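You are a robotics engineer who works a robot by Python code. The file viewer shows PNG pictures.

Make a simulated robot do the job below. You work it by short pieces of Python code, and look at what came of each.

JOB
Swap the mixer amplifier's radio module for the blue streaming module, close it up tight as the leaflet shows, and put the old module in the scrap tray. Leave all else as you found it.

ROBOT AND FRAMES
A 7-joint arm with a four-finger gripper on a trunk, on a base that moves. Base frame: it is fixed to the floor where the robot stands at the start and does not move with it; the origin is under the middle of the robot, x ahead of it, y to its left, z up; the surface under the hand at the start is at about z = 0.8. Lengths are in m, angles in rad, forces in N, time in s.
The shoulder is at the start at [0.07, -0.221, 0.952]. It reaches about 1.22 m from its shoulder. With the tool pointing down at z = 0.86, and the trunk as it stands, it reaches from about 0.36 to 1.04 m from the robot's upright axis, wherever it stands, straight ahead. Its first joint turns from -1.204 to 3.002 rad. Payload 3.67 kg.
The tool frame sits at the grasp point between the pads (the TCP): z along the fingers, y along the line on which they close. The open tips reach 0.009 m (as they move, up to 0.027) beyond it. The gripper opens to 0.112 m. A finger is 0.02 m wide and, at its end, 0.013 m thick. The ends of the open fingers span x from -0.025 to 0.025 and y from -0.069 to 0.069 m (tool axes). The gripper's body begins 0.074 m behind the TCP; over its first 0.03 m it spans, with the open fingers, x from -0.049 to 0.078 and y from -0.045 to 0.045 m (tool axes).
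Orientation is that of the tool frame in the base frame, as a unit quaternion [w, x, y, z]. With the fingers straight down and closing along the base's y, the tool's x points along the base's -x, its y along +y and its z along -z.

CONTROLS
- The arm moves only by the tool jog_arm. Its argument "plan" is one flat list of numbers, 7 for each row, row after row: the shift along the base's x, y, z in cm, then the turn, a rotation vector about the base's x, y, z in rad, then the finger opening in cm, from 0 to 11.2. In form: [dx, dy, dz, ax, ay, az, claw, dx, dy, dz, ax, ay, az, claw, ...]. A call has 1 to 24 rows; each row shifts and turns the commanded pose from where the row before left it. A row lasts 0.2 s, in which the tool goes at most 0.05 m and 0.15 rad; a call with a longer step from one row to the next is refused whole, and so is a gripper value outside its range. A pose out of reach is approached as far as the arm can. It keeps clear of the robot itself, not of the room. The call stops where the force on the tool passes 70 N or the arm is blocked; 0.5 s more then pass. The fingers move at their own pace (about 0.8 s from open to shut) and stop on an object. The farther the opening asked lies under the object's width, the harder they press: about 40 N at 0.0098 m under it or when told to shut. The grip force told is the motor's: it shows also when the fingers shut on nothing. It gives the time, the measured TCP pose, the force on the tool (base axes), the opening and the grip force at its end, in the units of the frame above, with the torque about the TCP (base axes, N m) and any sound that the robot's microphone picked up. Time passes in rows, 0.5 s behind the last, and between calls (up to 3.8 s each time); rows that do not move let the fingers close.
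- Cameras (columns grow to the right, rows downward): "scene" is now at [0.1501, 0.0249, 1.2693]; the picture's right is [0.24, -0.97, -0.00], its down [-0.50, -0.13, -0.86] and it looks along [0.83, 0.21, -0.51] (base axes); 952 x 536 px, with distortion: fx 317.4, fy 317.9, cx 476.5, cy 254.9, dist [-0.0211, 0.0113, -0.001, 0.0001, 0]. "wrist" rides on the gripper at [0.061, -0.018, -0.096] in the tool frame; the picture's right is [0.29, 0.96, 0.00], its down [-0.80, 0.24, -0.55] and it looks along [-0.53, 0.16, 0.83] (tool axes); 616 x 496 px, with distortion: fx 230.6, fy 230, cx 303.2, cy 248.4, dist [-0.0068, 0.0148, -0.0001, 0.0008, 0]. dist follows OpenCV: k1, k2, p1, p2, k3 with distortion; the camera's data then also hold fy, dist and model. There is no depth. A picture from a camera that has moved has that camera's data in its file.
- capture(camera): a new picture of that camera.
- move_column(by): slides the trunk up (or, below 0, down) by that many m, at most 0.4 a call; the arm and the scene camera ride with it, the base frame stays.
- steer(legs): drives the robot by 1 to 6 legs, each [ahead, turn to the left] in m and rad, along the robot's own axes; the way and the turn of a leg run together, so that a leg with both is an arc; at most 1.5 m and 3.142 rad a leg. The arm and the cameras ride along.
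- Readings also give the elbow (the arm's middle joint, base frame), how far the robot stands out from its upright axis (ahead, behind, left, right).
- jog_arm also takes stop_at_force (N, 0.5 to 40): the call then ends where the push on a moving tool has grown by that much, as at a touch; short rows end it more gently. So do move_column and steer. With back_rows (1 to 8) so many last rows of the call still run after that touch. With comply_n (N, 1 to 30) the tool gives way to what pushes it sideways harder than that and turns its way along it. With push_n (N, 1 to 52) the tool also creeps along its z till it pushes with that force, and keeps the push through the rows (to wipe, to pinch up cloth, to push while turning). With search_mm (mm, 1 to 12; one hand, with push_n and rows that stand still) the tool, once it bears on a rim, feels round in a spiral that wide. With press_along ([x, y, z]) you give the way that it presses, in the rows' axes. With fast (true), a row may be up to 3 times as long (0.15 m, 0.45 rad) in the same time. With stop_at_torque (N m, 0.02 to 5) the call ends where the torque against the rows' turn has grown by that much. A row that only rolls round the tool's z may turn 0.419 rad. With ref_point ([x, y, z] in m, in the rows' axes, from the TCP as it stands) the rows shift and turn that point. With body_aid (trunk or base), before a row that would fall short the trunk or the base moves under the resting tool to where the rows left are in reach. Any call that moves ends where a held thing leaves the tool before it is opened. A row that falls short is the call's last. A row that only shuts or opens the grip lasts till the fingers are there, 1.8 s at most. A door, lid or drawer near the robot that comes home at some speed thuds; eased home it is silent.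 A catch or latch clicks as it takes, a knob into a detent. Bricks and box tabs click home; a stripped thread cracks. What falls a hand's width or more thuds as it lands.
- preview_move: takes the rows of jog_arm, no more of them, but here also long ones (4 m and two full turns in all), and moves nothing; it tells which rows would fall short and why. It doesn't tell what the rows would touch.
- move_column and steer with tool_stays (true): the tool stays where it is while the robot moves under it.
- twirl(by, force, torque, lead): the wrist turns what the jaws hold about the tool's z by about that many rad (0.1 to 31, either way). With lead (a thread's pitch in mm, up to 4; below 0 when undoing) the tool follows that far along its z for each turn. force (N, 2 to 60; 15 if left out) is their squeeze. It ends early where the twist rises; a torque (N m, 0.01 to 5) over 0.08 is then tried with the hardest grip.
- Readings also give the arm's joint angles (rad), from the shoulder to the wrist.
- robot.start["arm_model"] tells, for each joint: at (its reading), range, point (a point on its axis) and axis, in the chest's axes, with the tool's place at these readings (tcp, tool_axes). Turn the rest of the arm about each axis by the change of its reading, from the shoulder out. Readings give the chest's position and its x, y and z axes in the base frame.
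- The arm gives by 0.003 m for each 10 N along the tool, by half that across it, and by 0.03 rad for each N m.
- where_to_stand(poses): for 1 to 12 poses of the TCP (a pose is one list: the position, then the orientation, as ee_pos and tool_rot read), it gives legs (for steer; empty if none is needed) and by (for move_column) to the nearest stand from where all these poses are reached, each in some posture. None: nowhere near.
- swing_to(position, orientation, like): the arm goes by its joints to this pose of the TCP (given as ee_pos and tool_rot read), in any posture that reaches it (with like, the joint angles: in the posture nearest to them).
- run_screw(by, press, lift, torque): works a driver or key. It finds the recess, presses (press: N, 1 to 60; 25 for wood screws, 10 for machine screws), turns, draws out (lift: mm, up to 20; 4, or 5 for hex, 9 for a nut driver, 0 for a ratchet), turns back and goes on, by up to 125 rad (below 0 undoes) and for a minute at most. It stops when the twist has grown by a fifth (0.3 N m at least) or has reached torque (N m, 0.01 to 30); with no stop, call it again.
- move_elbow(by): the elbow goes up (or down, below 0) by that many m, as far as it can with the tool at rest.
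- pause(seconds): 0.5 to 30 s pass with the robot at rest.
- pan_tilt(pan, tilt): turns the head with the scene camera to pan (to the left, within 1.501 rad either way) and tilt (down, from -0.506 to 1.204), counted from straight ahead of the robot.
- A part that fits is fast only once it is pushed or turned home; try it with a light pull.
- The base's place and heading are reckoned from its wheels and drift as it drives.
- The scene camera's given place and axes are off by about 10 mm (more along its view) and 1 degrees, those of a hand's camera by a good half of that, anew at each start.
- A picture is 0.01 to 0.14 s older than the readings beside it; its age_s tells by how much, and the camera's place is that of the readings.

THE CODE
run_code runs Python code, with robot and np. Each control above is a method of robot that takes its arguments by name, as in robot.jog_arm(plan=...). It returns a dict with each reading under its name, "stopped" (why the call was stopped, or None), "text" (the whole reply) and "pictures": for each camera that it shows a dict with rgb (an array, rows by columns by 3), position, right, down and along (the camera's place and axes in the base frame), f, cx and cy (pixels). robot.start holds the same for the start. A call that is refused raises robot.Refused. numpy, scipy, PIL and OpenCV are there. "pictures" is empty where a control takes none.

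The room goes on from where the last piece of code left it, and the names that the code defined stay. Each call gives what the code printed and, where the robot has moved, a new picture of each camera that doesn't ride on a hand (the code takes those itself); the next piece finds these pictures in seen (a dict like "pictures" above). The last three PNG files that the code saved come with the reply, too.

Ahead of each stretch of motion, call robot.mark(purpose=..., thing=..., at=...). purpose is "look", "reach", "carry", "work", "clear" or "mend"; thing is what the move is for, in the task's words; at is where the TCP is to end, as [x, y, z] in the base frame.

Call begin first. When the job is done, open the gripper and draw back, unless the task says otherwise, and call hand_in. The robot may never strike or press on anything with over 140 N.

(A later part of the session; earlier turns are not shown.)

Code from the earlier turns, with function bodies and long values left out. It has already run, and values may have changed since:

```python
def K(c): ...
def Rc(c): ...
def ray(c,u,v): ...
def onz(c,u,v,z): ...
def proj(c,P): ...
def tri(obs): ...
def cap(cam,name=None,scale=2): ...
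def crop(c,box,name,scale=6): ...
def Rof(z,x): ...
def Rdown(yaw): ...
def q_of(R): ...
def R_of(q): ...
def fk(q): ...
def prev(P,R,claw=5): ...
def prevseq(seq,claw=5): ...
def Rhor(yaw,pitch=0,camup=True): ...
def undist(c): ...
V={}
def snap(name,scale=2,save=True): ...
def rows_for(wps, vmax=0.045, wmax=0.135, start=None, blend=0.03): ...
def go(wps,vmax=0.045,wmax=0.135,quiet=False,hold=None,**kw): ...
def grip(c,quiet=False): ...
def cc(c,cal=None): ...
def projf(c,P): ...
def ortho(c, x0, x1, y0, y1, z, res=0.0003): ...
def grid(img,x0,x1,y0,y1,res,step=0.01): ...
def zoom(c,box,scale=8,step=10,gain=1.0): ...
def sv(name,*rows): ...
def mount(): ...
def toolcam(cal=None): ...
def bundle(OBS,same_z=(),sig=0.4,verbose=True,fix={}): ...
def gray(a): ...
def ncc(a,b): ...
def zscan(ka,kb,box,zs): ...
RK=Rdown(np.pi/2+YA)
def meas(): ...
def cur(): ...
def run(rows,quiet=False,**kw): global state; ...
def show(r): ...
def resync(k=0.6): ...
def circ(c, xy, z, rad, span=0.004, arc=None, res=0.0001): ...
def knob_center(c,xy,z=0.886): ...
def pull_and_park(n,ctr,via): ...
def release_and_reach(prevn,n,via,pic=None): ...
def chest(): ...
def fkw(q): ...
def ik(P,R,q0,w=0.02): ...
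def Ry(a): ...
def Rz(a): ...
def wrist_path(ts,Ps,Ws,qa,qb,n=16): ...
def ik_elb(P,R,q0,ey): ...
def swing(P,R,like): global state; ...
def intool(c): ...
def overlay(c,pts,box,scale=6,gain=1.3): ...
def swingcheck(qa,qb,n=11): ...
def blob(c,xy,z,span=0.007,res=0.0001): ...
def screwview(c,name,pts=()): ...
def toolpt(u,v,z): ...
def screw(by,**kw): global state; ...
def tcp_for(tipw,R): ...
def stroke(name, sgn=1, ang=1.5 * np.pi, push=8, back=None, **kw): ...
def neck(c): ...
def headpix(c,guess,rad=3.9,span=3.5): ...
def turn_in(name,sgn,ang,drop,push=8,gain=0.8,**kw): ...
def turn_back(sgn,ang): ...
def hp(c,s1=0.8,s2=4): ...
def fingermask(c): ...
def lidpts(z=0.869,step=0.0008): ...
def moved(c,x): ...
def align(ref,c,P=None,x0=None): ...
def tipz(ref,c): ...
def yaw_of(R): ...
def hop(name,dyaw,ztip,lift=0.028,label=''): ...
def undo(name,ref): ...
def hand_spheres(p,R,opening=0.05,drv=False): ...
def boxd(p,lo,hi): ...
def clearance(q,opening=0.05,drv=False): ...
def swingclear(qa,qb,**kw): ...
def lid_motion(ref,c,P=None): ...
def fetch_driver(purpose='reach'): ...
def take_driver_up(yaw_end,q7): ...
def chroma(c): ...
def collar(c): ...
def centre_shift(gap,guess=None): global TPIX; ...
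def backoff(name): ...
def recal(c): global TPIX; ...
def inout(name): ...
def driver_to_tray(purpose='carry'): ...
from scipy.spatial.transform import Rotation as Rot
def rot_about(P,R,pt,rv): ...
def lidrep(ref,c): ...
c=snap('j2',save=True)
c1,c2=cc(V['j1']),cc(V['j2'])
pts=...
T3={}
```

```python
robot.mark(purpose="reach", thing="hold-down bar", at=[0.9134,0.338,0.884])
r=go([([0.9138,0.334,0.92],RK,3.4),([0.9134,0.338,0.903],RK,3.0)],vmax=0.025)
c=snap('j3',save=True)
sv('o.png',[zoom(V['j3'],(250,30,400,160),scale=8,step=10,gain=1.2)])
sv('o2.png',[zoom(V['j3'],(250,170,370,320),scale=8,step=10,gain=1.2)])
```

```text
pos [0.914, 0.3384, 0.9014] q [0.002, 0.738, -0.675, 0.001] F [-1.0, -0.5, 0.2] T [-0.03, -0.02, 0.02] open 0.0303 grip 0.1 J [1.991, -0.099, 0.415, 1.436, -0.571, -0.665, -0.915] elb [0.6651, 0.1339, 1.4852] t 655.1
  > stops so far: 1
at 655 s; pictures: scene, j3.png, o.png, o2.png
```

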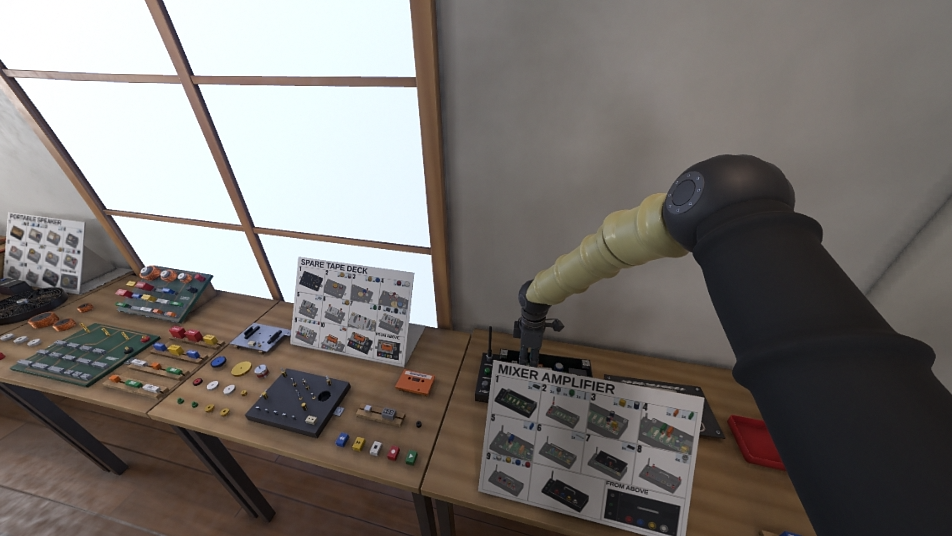

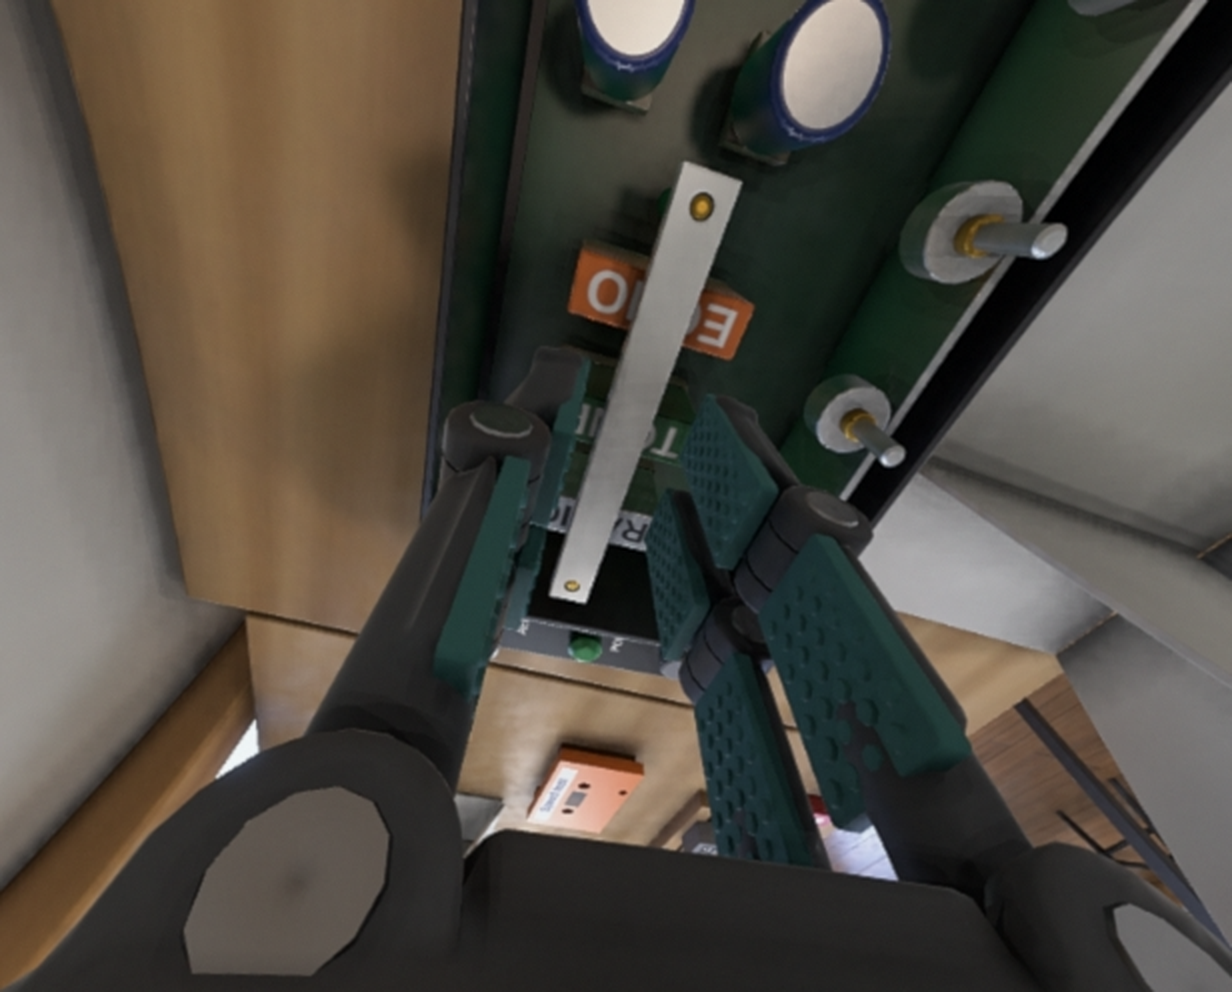

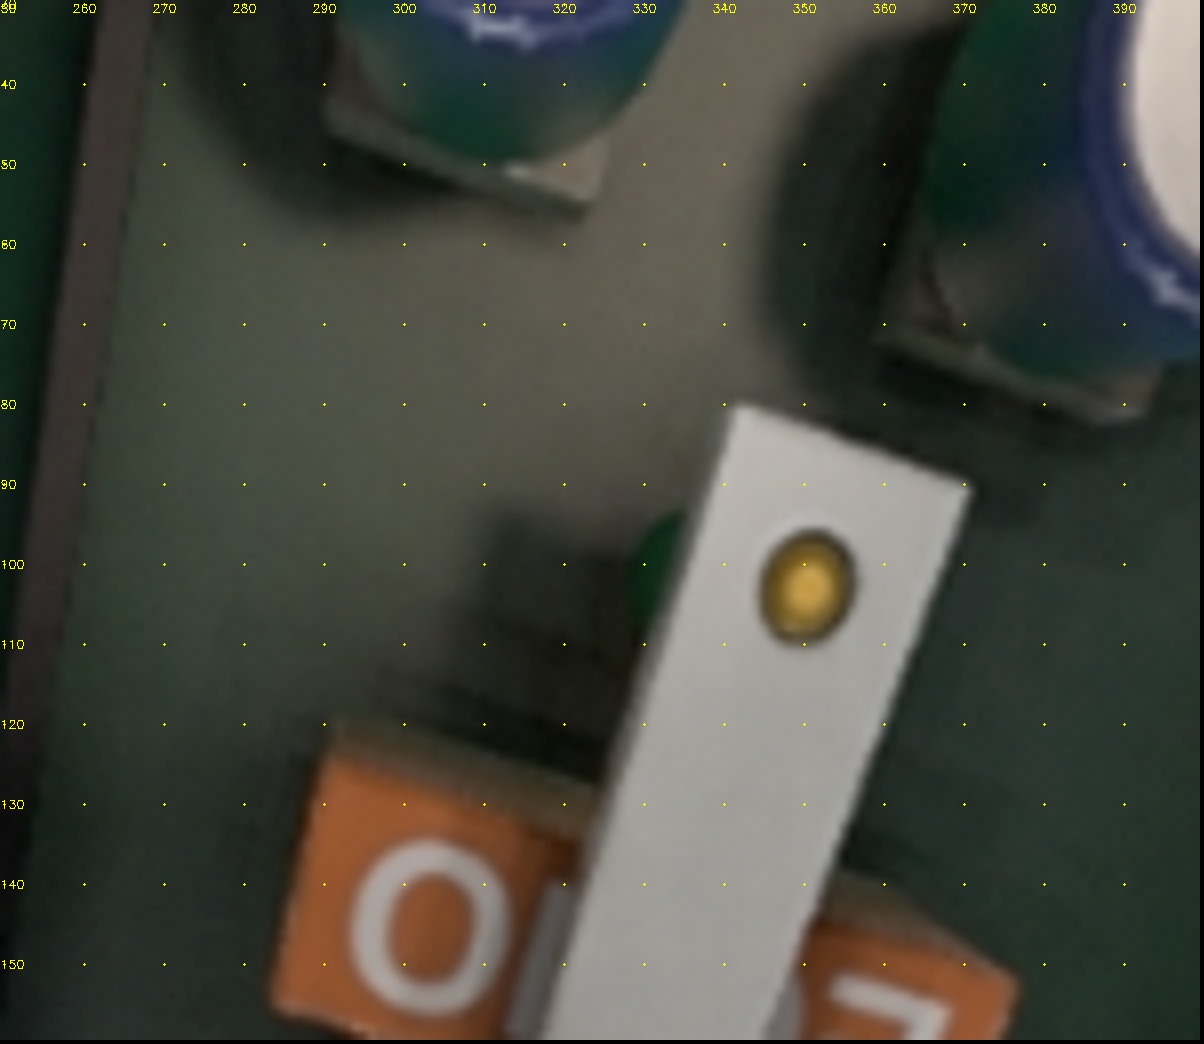

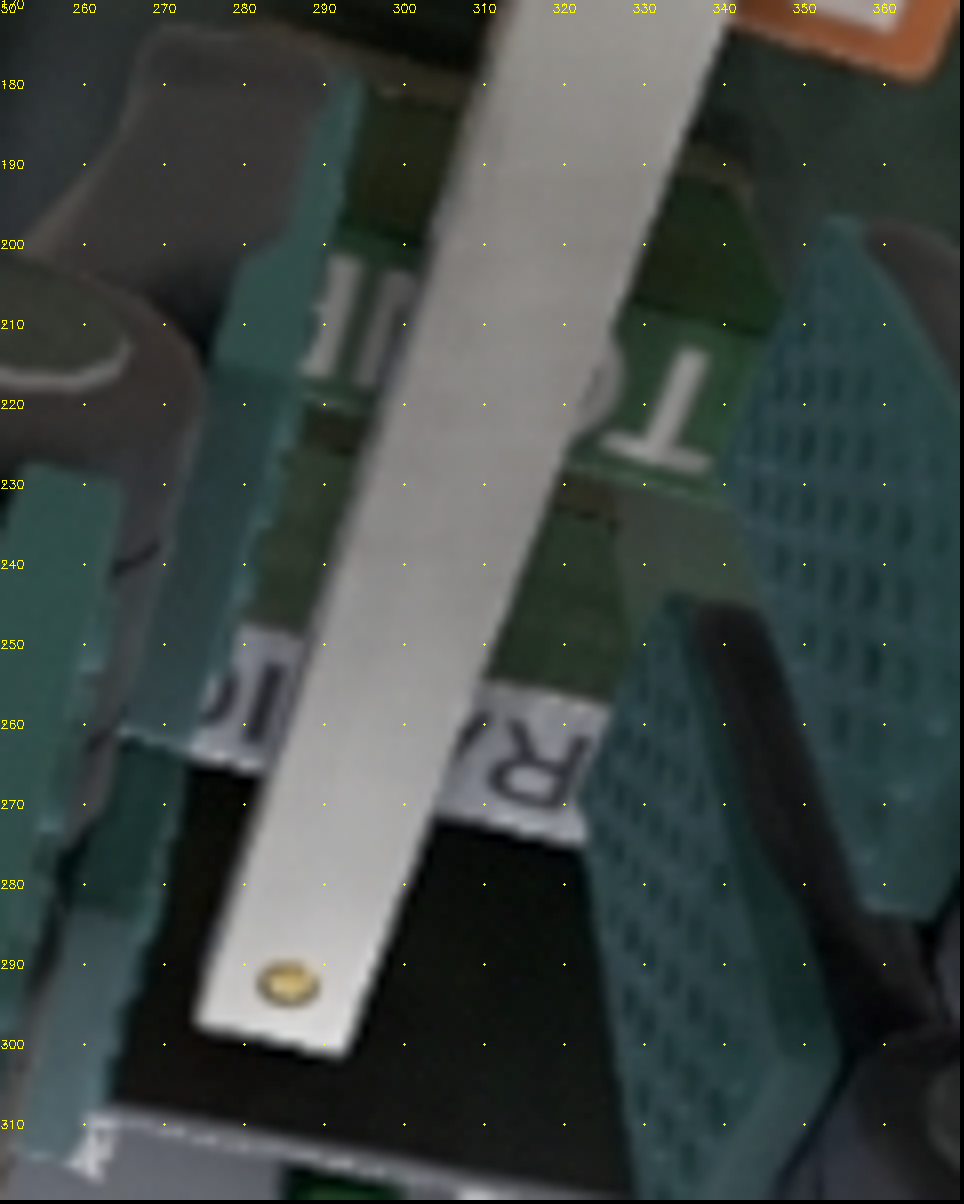

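```python
from scipy.optimize import least_squares
def movedcam(c,d):
    Q=Rot.from_rotvec(d[:3]).as_matrix(); o=dict(c)
    piv=np.array(c['p']) if 'p' in c else c['position']
    o['position']=piv+Q@(c['position']-piv)+d[3:6]
    for k in ('right','down','along'): o[k]=Q@c[k]
    return o
def bundle(obs,groups={},fixz={},sp=0.0007,sr=0.003,spx=0.4):
    # obs: {pt:{view:(u,v)}} ; groups: name->list of pts with the same z
    views=sorted({v for o in obs.values() for v in o}); names=list(obs)
    cams={v:cc(V[v]) for v in views}
    X0=[]
    for n in names:
        o=obs[n]
        if len(o)>1: X0.append(tri([(cams[v],*uv) for v,uv in o.items()])[0])
        else:
            v=list(o)[0]; X0.append(onz(cams[v],*o[v],fixz.get(n,0.855)))
    x0=np.r_[np.zeros(6*len(views)),np.ravel(X0)]
    def res(x):
        D=x[:6*len(views)].reshape(-1,6); X=dict(zip(names,x[6*len(views):].reshape(-1,3)))
        cm={v:movedcam(cams[v],d) for v,d in zip(views,D)}
        r=[(D[:,:3]/sr).ravel(),(D[:,3:]/sp).ravel()]
        for n in names:
            for v,uv in obs[n].items(): r.append((np.ravel(projf(cm[v],X[n]))[:2]-uv)/spx)
        for g in groups.values():
            z=np.array([X[n][2] for n in g]); r.append((z-z.mean())/0.0001)
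        for n,z in fixz.items(): r.append([(X[n][2]-z)/0.0005])
        return np.concatenate(r)
    s=least_squares(res,x0,x_scale=0.001,loss='soft_l1',f_scale=2)
    D=s.x[:6*len(views)].reshape(-1,6); X=dict(zip(names,s.x[6*len(views):].reshape(-1,3)))
    cm={v:movedcam(cams[v],d) for v,d in zip(views,D)}
    print('rms',np.sqrt(np.mean(res(s.x)**2)).round(2),{v:np.round(d,4).tolist() for v,d in zip(views,D)})
    return X,cm
obs={n:{'j1':np.array(a),'j2':np.array(b)} for n,(a,b) in pts.items()}
for n,uv in {'pinR':(350.4,103),'pinL':(285.6,292.5),'bar_Rback':(341.6,79.7),'bar_Rfront':(371.3,90.3),'bar_Lback':(274,297.6),'bar_Lfront':(292.7,301.7),
             'echo_fr':(377,152),'echo_fl':(366,180.3),'echo_bl':(283,155.3),'yellow':(524.5,120.3),'cap':(415.3,31)}.items(): obs[n]['j3']=np.array(uv)
obs['echo_br']={'j3':np.array((290.8,124.2))}
obs['blue']={'j1':np.array((315.8,312.3)),'j3':np.array((446,227.5))}
obs['red']={'j1':np.array((303,338.3))}
G={'bar':['bar_Rback','bar_Rfront','bar_Lback','bar_Lfront'],'pin':['pinR','pinL'],'mod':[n for n in obs if n[:4] in('echo','tone','radi')],'sh':['white','yellow','blue','red']}
X,CM=bundle(obs,G)
for n in X: print(n,np.round(X[n],4))
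```

```text
rms 1.15 {'j1': [-0.0021, 0.0019, 0.0025, -0.0008, -0.0001, -0.0007], 'j2': [-0.0013, -0.0013, 0.0003, 0.0006, -0.0005, 0.0004], 'j3': [0.0001, 0.0007, -0.0008, 0.0002, 0.0006, 0.0002]}
pinR [0.9183 0.277  0.86  ]
pinL [0.9064 0.4038 0.86  ]
bar_Rback [0.9264 0.2707 0.8603]
bar_Rfront [0.9118 0.2691 0.8603]
bar_Lback [0.9133 0.412  0.8603]
bar_Lfront [0.8979 0.411  0.8603]
echo_fr [0.8917 0.2917 0.8511]
echo_fl [0.8898 0.3078 0.8511]
echo_bl [0.9386 0.3122 0.8511]
tone_fr [0.8881 0.33   0.8511]
tone_fl [0.8867 0.346  0.8511]
radio_fr [0.8846 0.3674 0.8511]
radio_fl [0.8821 0.3851 0.8511]
radio_bl [0.932  0.3898 0.8511]
radio_br [0.9329 0.373  0.8511]
cap [0.9036 0.2438 0.8538]
white [0.8562 0.2054 0.8784]
yellow [0.8512 0.2575 0.8784]
echo_br [0.9414 0.2964 0.8511]
blue [0.8463 0.3096 0.8784]
red [0.8417 0.3622 0.8784]
at 655 s; pictures: none, as the robot has not moved
```

```python
YM=0.093
RB=Rdown(np.pi/2+YM)
PB=np.array([0.9124,0.3402,0.8808])
r=go([(PB+np.array([0,0,0.006]),RB,2.6),(PB,RB,2.6)],vmax=0.004,stop_at_force=2.5)
c=snap('j4',save=True)
print(cur())
```

```text
pos [0.9132, 0.3401, 0.8823] q [0.001, 0.738, -0.675, 0.0] F [-0.6, 0.1, 0.5] T [-0.04, 0.0, -0.01] open 0.0266 grip 0.1 J [1.96, -0.11, 0.405, 1.419, -0.574, -0.648, -0.911] elb [0.6718, 0.1447, 1.4699] t 657.2
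  > stops so far: 1
  > stopped in row 7: the force on the tool changed by as much as was asked; the commanded pose now lies on the row's line, as far along as the tool got
(array([0.9124, 0.3402, 0.8823]), array([[ 0.0929, -0.9957,  0.    ],
       [-0.9957, -0.0929,  0.    ],
       [ 0.    ,  0.    , -1.    ]]))
at 657 s; pictures: scene, j4.png
```

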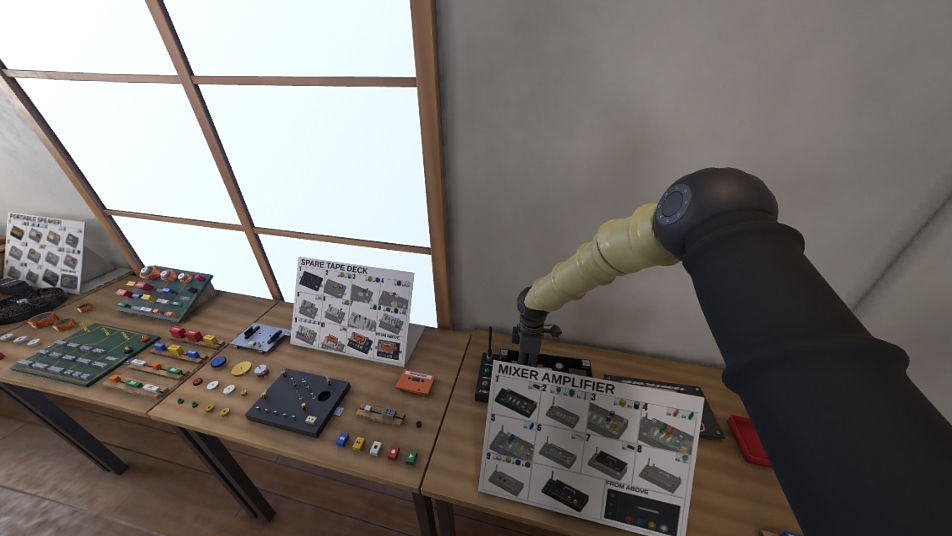

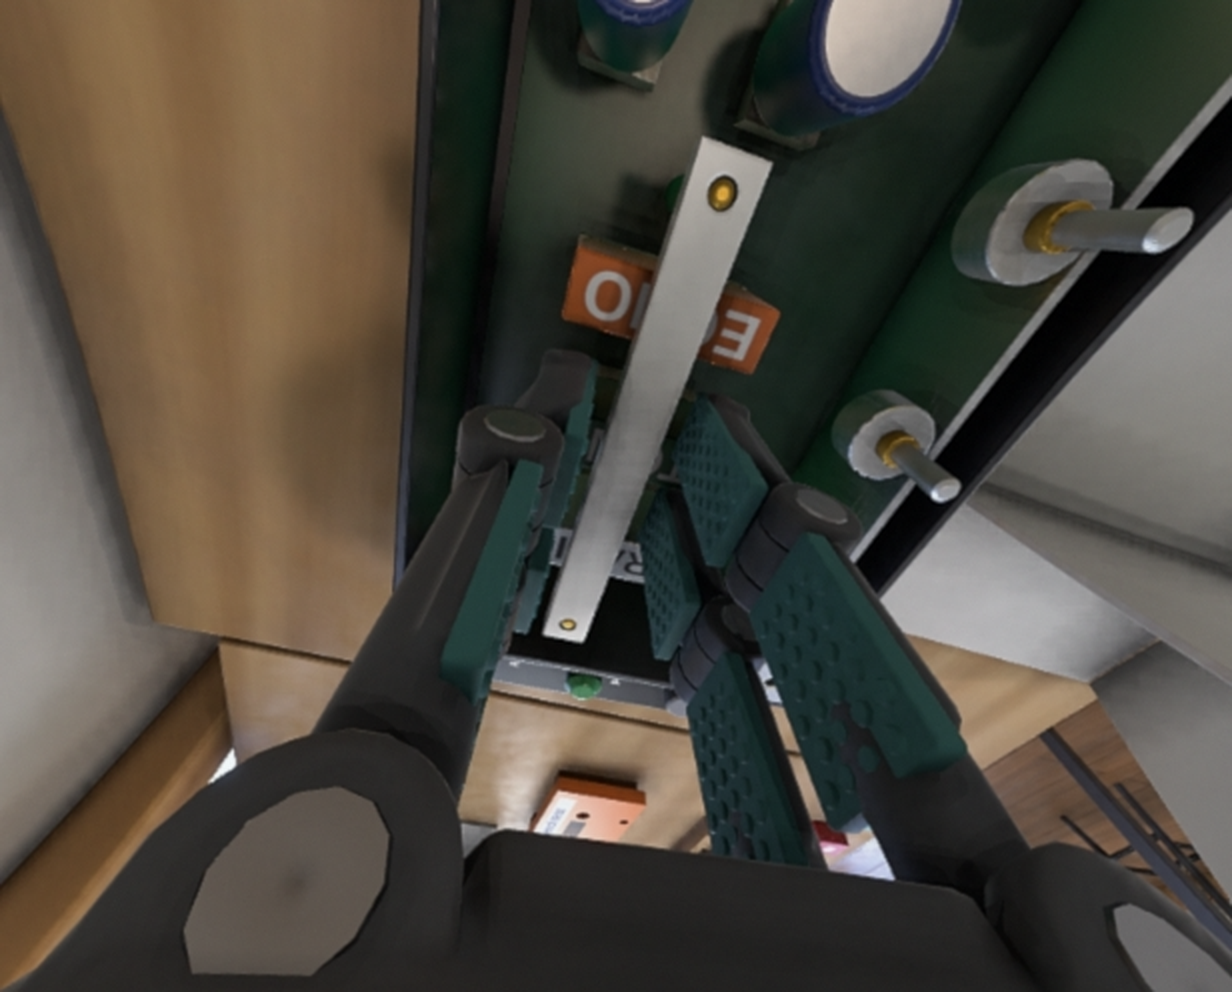

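```python
r=grip(0.4)
BAR_CMD=cur()
c=snap('j5',save=False)
P0,R0=cur()
robot.mark(purpose="work", thing="hold-down bar", at=[float(x) for x in P0+np.array([0,0,0.02])])
r=go([(P0+np.array([0,0,0.02]),R0,0.4)],vmax=0.002,stop_at_force=22)
c=snap('j6',save=True)
```

```text
pos [0.9131, 0.34, 0.8821] q [0.002, 0.739, -0.674, -0.001] F [-1.4, -0.5, 0.4] T [0.01, 0.04, 0.05] open 0.0147 grip 34.8 J [1.96, -0.11, 0.407, 1.419, -0.576, -0.649, -0.913] elb [0.6728, 0.1415, 1.4695] t 657.8
  > mean force: [-0.74, 0.18, 0.43]
  > stops so far: 1
pos [0.9122, 0.3402, 0.9015] q [0.002, 0.738, -0.675, -0.001] F [0.2, -0.5, 0.0] T [0.01, 0.01, -0.01] open 0.014 grip 34.6 J [1.99, -0.103, 0.415, 1.436, -0.569, -0.663, -0.915] elb [0.664, 0.1376, 1.485] t 660.6
  > stops so far: 1
at 661 s; pictures: scene, j6.png
```

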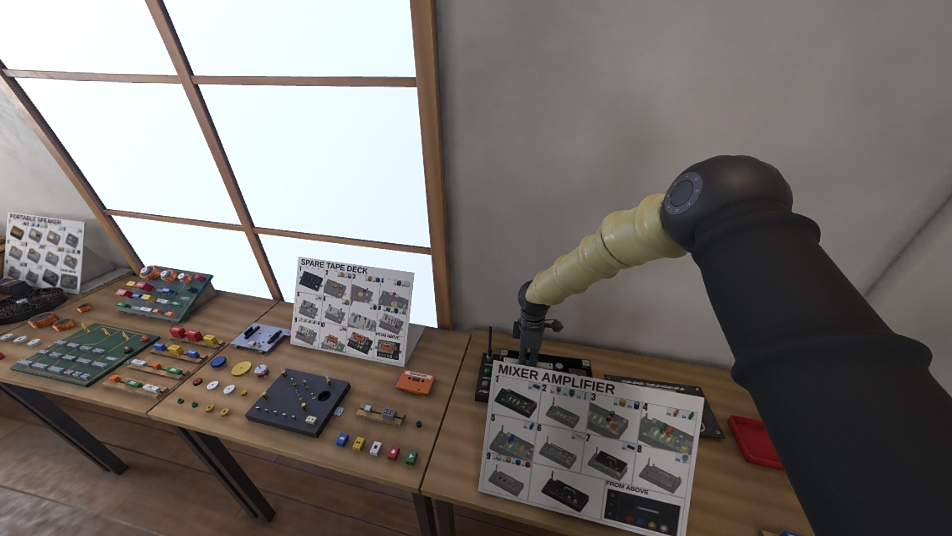

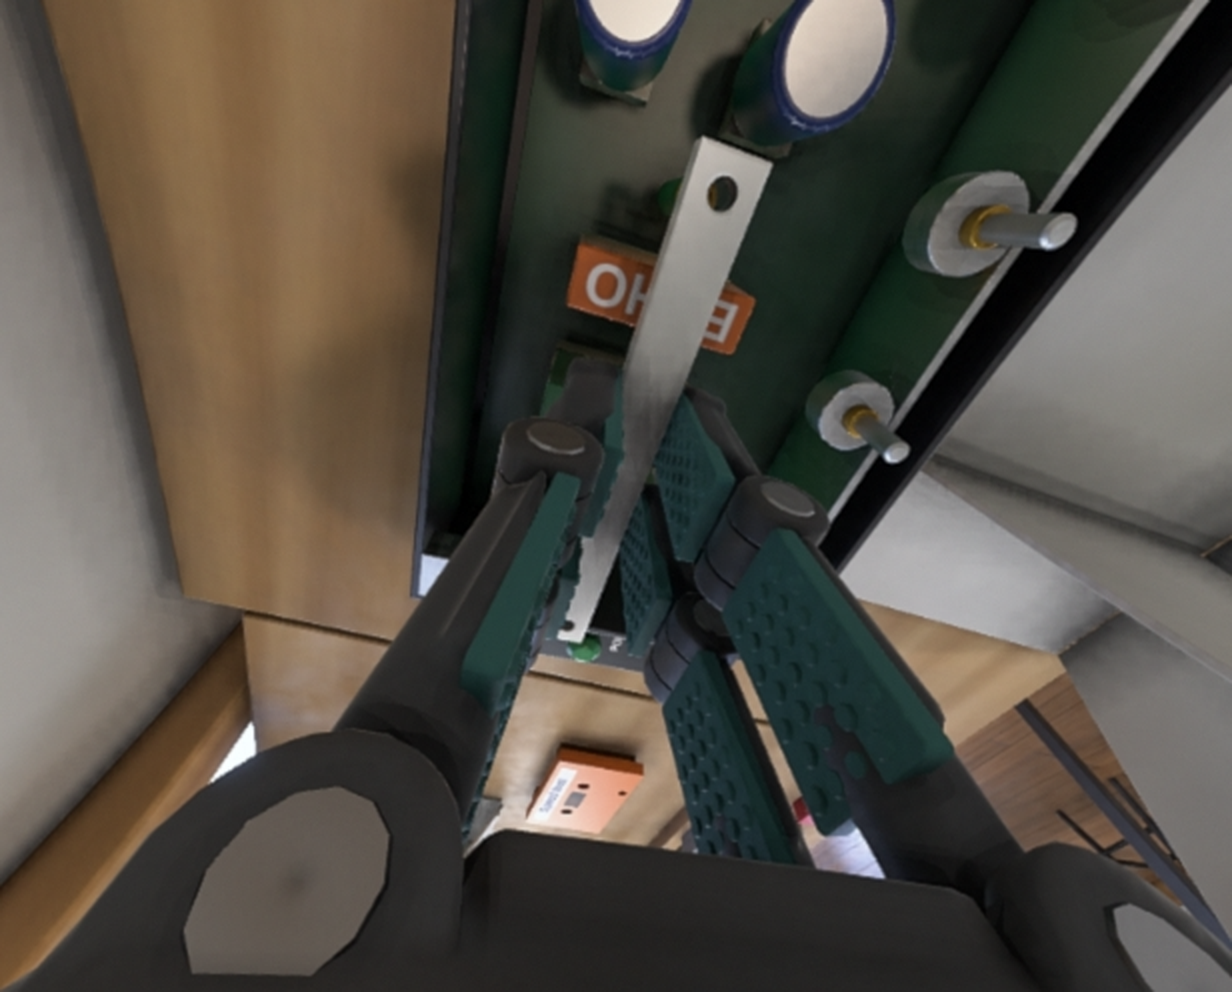

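```python
P0,R0=cur()
PBP=np.array([0.886,-0.033,0.850])
robot.mark(purpose="carry", thing="hold-down bar", at=[float(x) for x in PBP])
r=go([(P0+np.array([0,-0.01,0.018]),R0,0.4),([0.908,0.28,0.93],R0,0.4),([0.888,0.01,0.925],R0,0.4),([0.886,-0.028,0.895],R0,0.4),(PBP+np.array([0,0,0.012]),R0,0.4)],vmax=0.04)
c=snap('j7',save=False)
r=go([(PBP+np.array([0,0,-0.003]),R0,0.4)],vmax=0.002,stop_at_force=2)
c=snap('j8',save=True)
print(cur()[0])
```

```text
pos [0.8863, -0.0351, 0.8628] q [0.001, 0.738, -0.675, 0.0] F [-0.8, 0.2, 0.0] T [0.03, -0.01, -0.01] open 0.014 grip 34.0 J [2.028, 0.384, 0.197, 1.616, -0.742, -0.527, -1.241] elb [0.6346, -0.1162, 1.4862] t 663.5
  > stops so far: 1
pos [0.8851, -0.0329, 0.8476] q [0.002, 0.738, -0.675, -0.001] F [-0.6, -0.5, 0.0] T [0.0, 0.0, -0.03] open 0.014 grip 34.0 J [2.004, 0.379, 0.199, 1.604, -0.744, -0.515, -1.239] elb [0.6414, -0.1128, 1.4779] t 665.9
  > stops so far: 1
  > stopped in row 9: the force on the tool changed by as much as was asked; the commanded pose now lies on the row's line, as far along as the tool got
[ 0.886  -0.033   0.8476]
at 666 s; pictures: scene, j8.png
```

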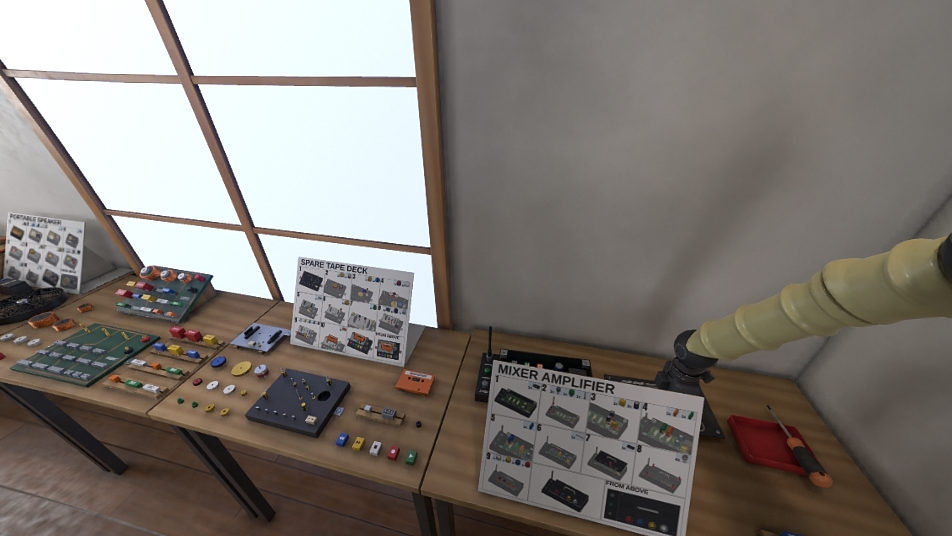

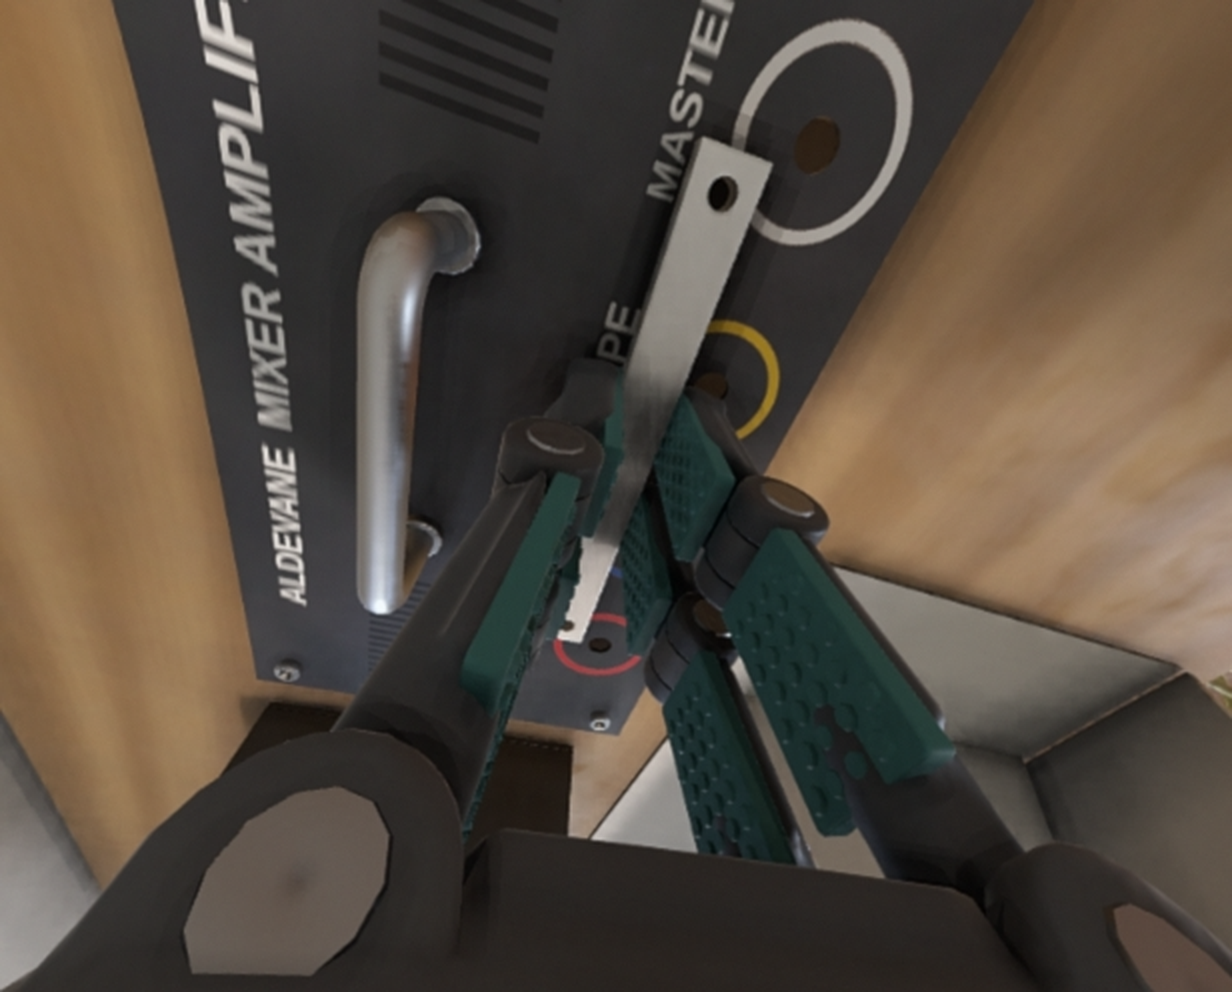

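```python
BAR_PARK=cur()
P0,R0=cur()
robot.mark(purpose="clear", thing="hold-down bar", at=[float(x) for x in P0+np.array([0,0,0.05])])
r=run([[0,0,0.03,0,0,0,1.7],[0]*6+[2.6]])
c=snap('j9',save=False)
RM=Rdown(YM)
PR=np.array([0.908,0.3785,0.866])
robot.mark(purpose="reach", thing="radio module", at=[float(x) for x in PR])
r=go([(P0+np.array([0,0,0.045]),R0,2.6),([0.889,0.02,0.93],Rdown(1.4),2.6),([0.905,0.33,0.94],Rdown(0.2),2.6),([0.908,0.3785,0.925],RM,2.6)])
c=snap('k10',save=True)
```

```text
pos [0.8868, -0.0335, 0.8486] q [0.001, 0.738, -0.675, -0.001] F [0.1, -0.5, -0.3] T [0.0, -0.03, 0.02] open 0.0258 grip 0.1 J [2.004, 0.38, 0.199, 1.602, -0.742, -0.517, -1.241] elb [0.6408, -0.1125, 1.4752] t 666.6
  > stops so far: 1
pos [0.9082, 0.3803, 0.9245] q [0.0, -0.049, 0.999, -0.002] F [-0.3, -0.2, 1.2] T [0.04, 0.04, -0.01] open 0.0258 grip 0.0 J [2.072, -0.298, 0.253, 1.419, -0.147, -0.639, 0.414] elb [0.6284, 0.2323, 1.5142] t 670.0
  > stops so far: 1
at 670 s; pictures: scene, k10.png
```

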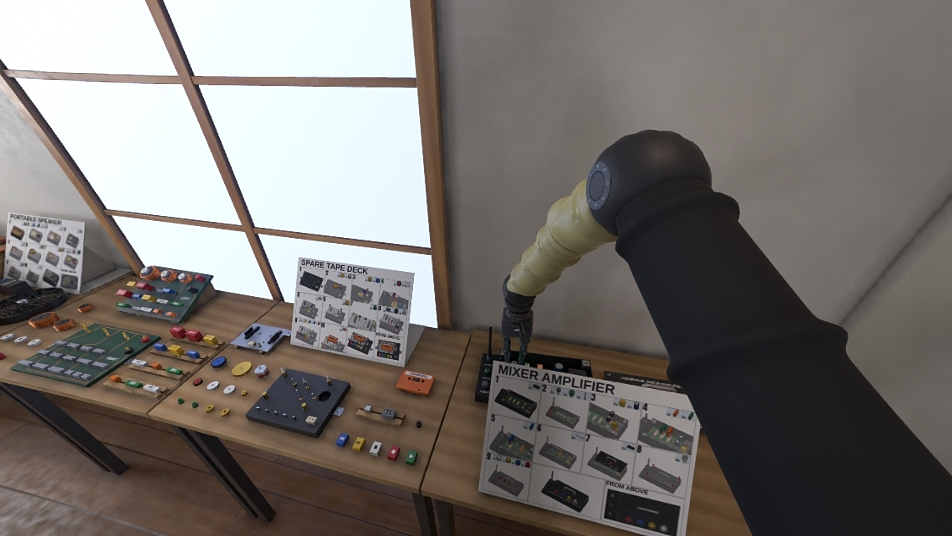

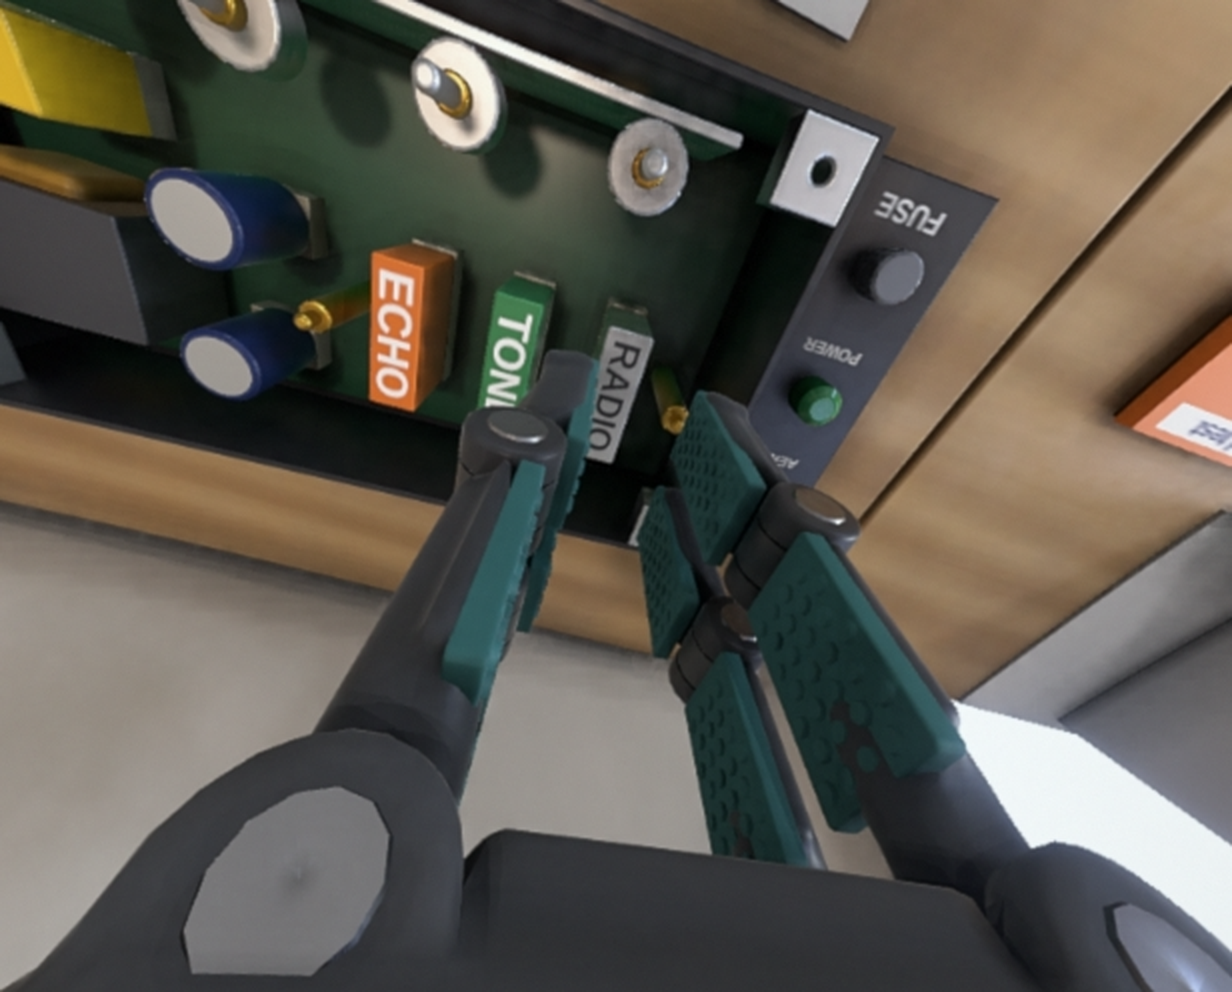

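```python
sv('o.png',[zoom(V['k10'],(270,135,360,245),scale=10,step=10,gain=1.3)])
sv('o2.png',[zoom(V['k10'],(135,110,245,215),scale=10,step=10,gain=1.3)])
box=(0.80,0.98,0.25,0.45)
sv('a.png',[grid(ortho(cc(V['k10']),*box,0.853,0.0002),*box,0.0002)])
```

```text
at 670 s; pictures: o.png, o2.png, a.png
```

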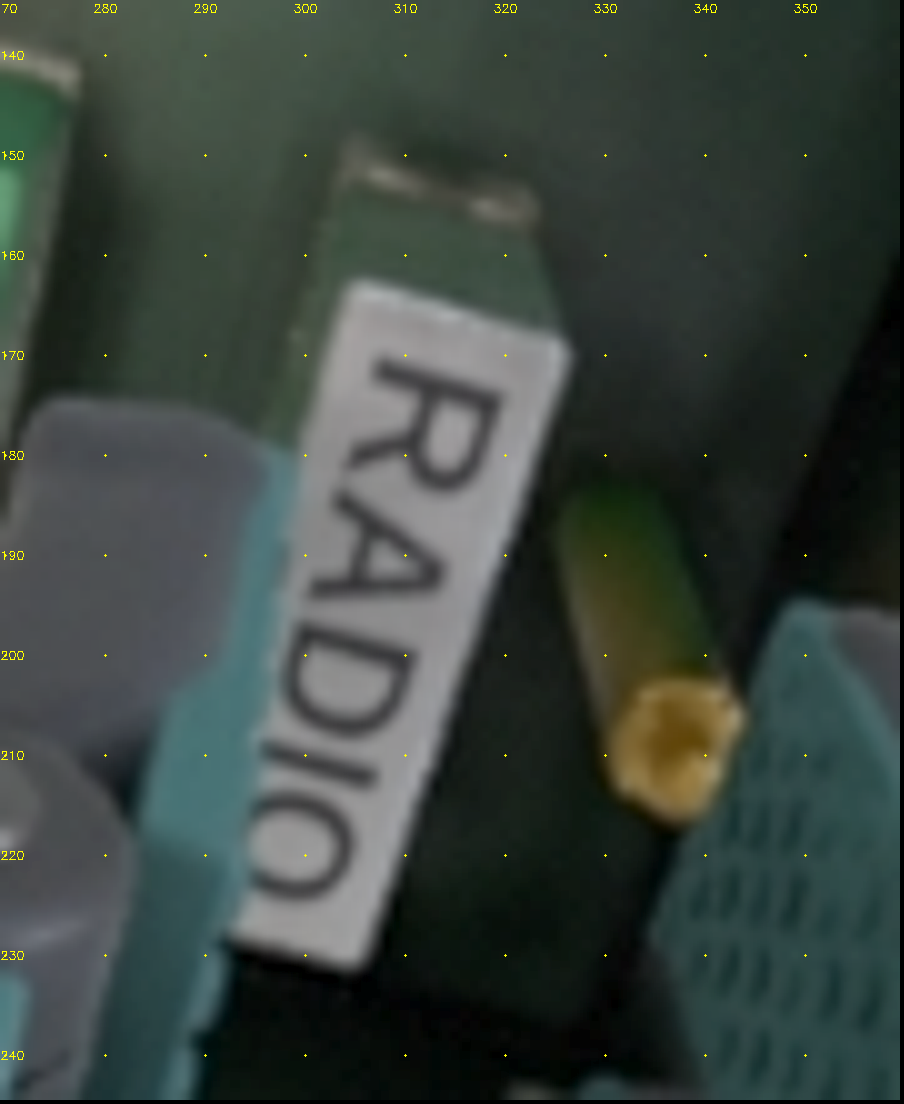

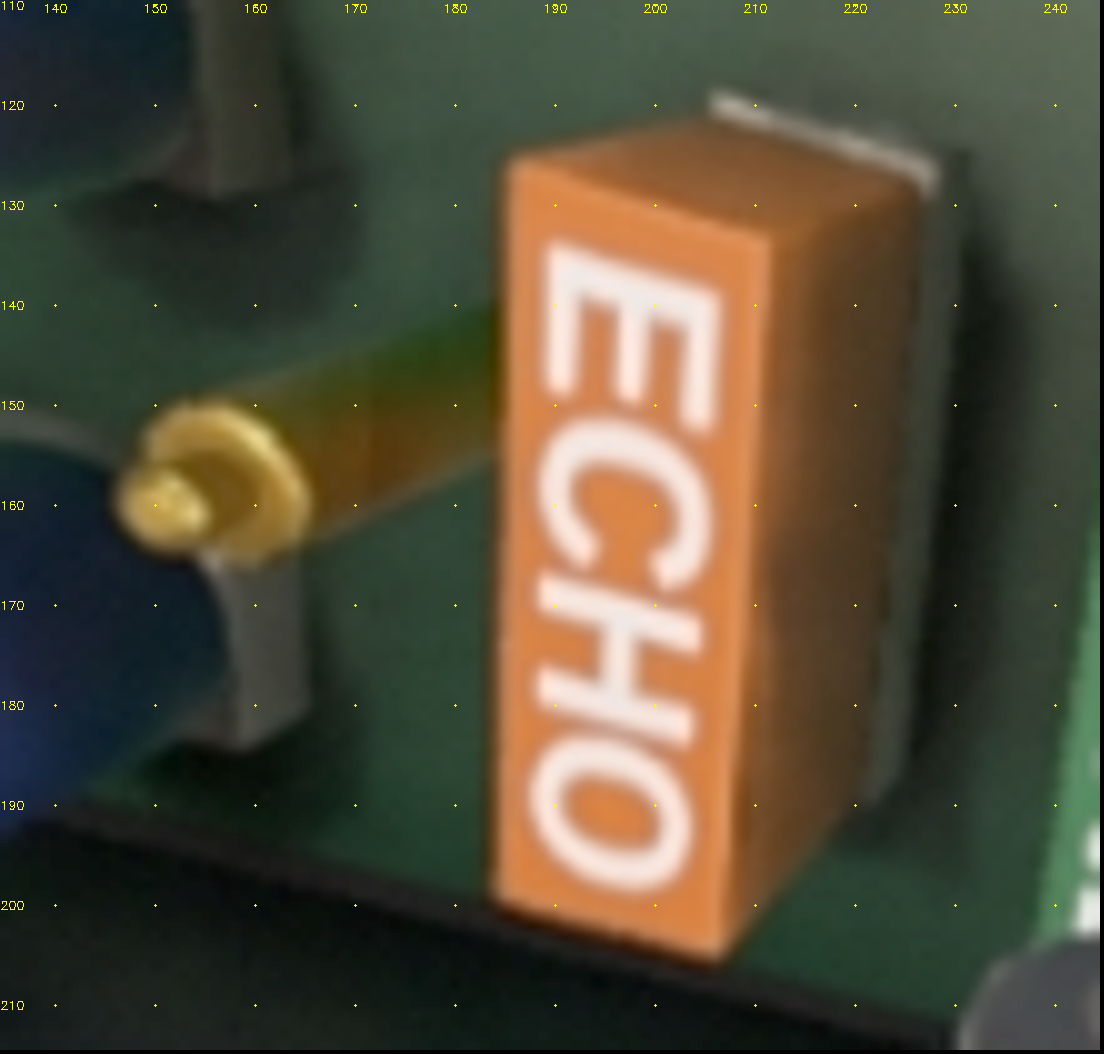

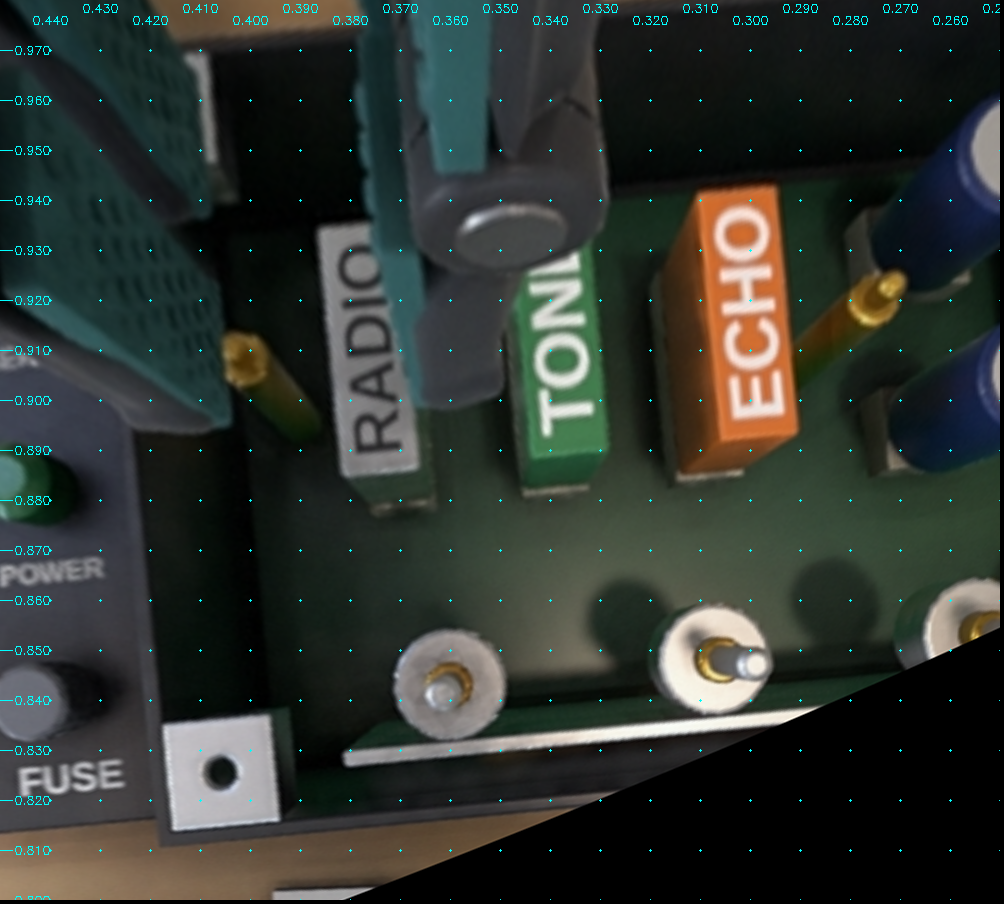

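```python
for n,uv in {'radio_fr':(304,162),'radio_fl':(327,168.3),'radio_bl':(306,232.2),'echo_fr':(185,124.8),'echo_fl':(212,133),'echo_bl':(207,205.7),'echo_br':(183.8,200),
             'pinR':(150.3,160.3),'pinL':(337.3,211.5),'blue':(213.3,37.8),'red':(328,80.3)}.items(): obs[n]['k10']=np.array(uv)
X,CM=bundle(obs,G,fixz={'echo_fl':0.8535})
for n in X: print(n,np.round(X[n],4))
def rect(X,p):
    P=np.array([X[p+s] for s in ('_fr','_fl','_bl','_br')]); d=(P[2]+P[3]-P[0]-P[1])/2
    return P.mean(0).round(4), round(np.arctan2(d[1],d[0]),4), round(np.linalg.norm(d),4)
print(rect(X,'radio'),rect(X,'echo'))
```

```text
rms 1.29 {'j1': [-0.0028, 0.0008, 0.0022, -0.0006, 0.0005, -0.0006], 'j2': [-0.0033, -0.0016, 0.0001, 0.0007, -0.0008, 0.0003], 'j3': [-0.0021, 0.0003, -0.0008, 0.0004, -0.0001, 0.0004], 'k10': [0.0011, 0.0041, -0.0003, -0.0004, 0.0003, -0.0]}
pinR [0.9187 0.2762 0.8619]
pinL [0.907  0.4007 0.8619]
bar_Rback [0.9267 0.27   0.862 ]
bar_Rfront [0.9123 0.2684 0.862 ]
bar_Lback [0.9139 0.4096 0.862 ]
bar_Lfront [0.8986 0.4086 0.862 ]
echo_fr [0.8925 0.2907 0.8534]
echo_fl [0.8907 0.3066 0.8534]
echo_bl [0.94   0.3114 0.8534]
tone_fr [0.889  0.3283 0.8534]
tone_fl [0.8876 0.3441 0.8534]
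radio_fr [0.8854 0.3659 0.8534]
radio_fl [0.8833 0.3822 0.8534]
radio_bl [0.9332 0.3874 0.8534]
radio_br [0.9333 0.3707 0.8534]
cap [0.9042 0.2434 0.8555]
white [0.857  0.2053 0.8797]
yellow [0.8522 0.257  0.8798]
echo_br [0.9418 0.2954 0.8535]
blue [0.8474 0.3086 0.8797]
red [0.8421 0.3605 0.8797]
(array([0.9088, 0.3765, 0.8534]), np.float64(0.1024), np.float64(0.0491)) (array([0.9162, 0.301 , 0.8534]), np.float64(0.0965), np.float64(0.0495))
at 670 s; pictures: none, as the robot has not moved
```

```python
YM=0.096; RM=Rdown(YM)
PR=np.array([0.9088,0.3762,0.866])
robot.mark(purpose="reach", thing="radio module", at=[float(x) for x in PR])
r=go([(PR+np.array([0,0,0.03]),RM,2.15),(PR+np.array([0,0,0.019]),RM,2.15)],vmax=0.02)
c=snap('k11',save=True)
def tooloverlay(c,name,P,box=(250,130,400,300),scale=7):
    sv(name,[overlay(cc(c),P,box,scale=scale,gain=1.3)])
cm=cc(c)
for n in ['radio_fr','radio_fl','radio_bl','pinL','echo_fr','echo_br']: print(n,np.round(projf(cm,X[n]),1))
sv('o.png',[zoom(V['k11'],(270,135,380,275),scale=8,step=10,gain=1.3)])
```

```text
pos [0.9102, 0.3767, 0.884] q [-0.001, -0.049, 0.999, -0.001] F [0.2, -0.2, 0.5] T [0.05, -0.04, 0.0] open 0.0213 grip 0.0 J [2.0, -0.278, 0.267, 1.388, -0.229, -0.616, 0.463] elb [0.6467, 0.2241, 1.4803] t 671.5
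  > stops so far: 1
radio_fr [307.4 179.8]
radio_fl [337.7 187.7]
radio_bl [309.7 261.9]
pinL [350.4 243.2]
echo_fr [150.3 132.5]
echo_br [155.9 224.8]
at 672 s; pictures: scene, k11.png, o.png
```

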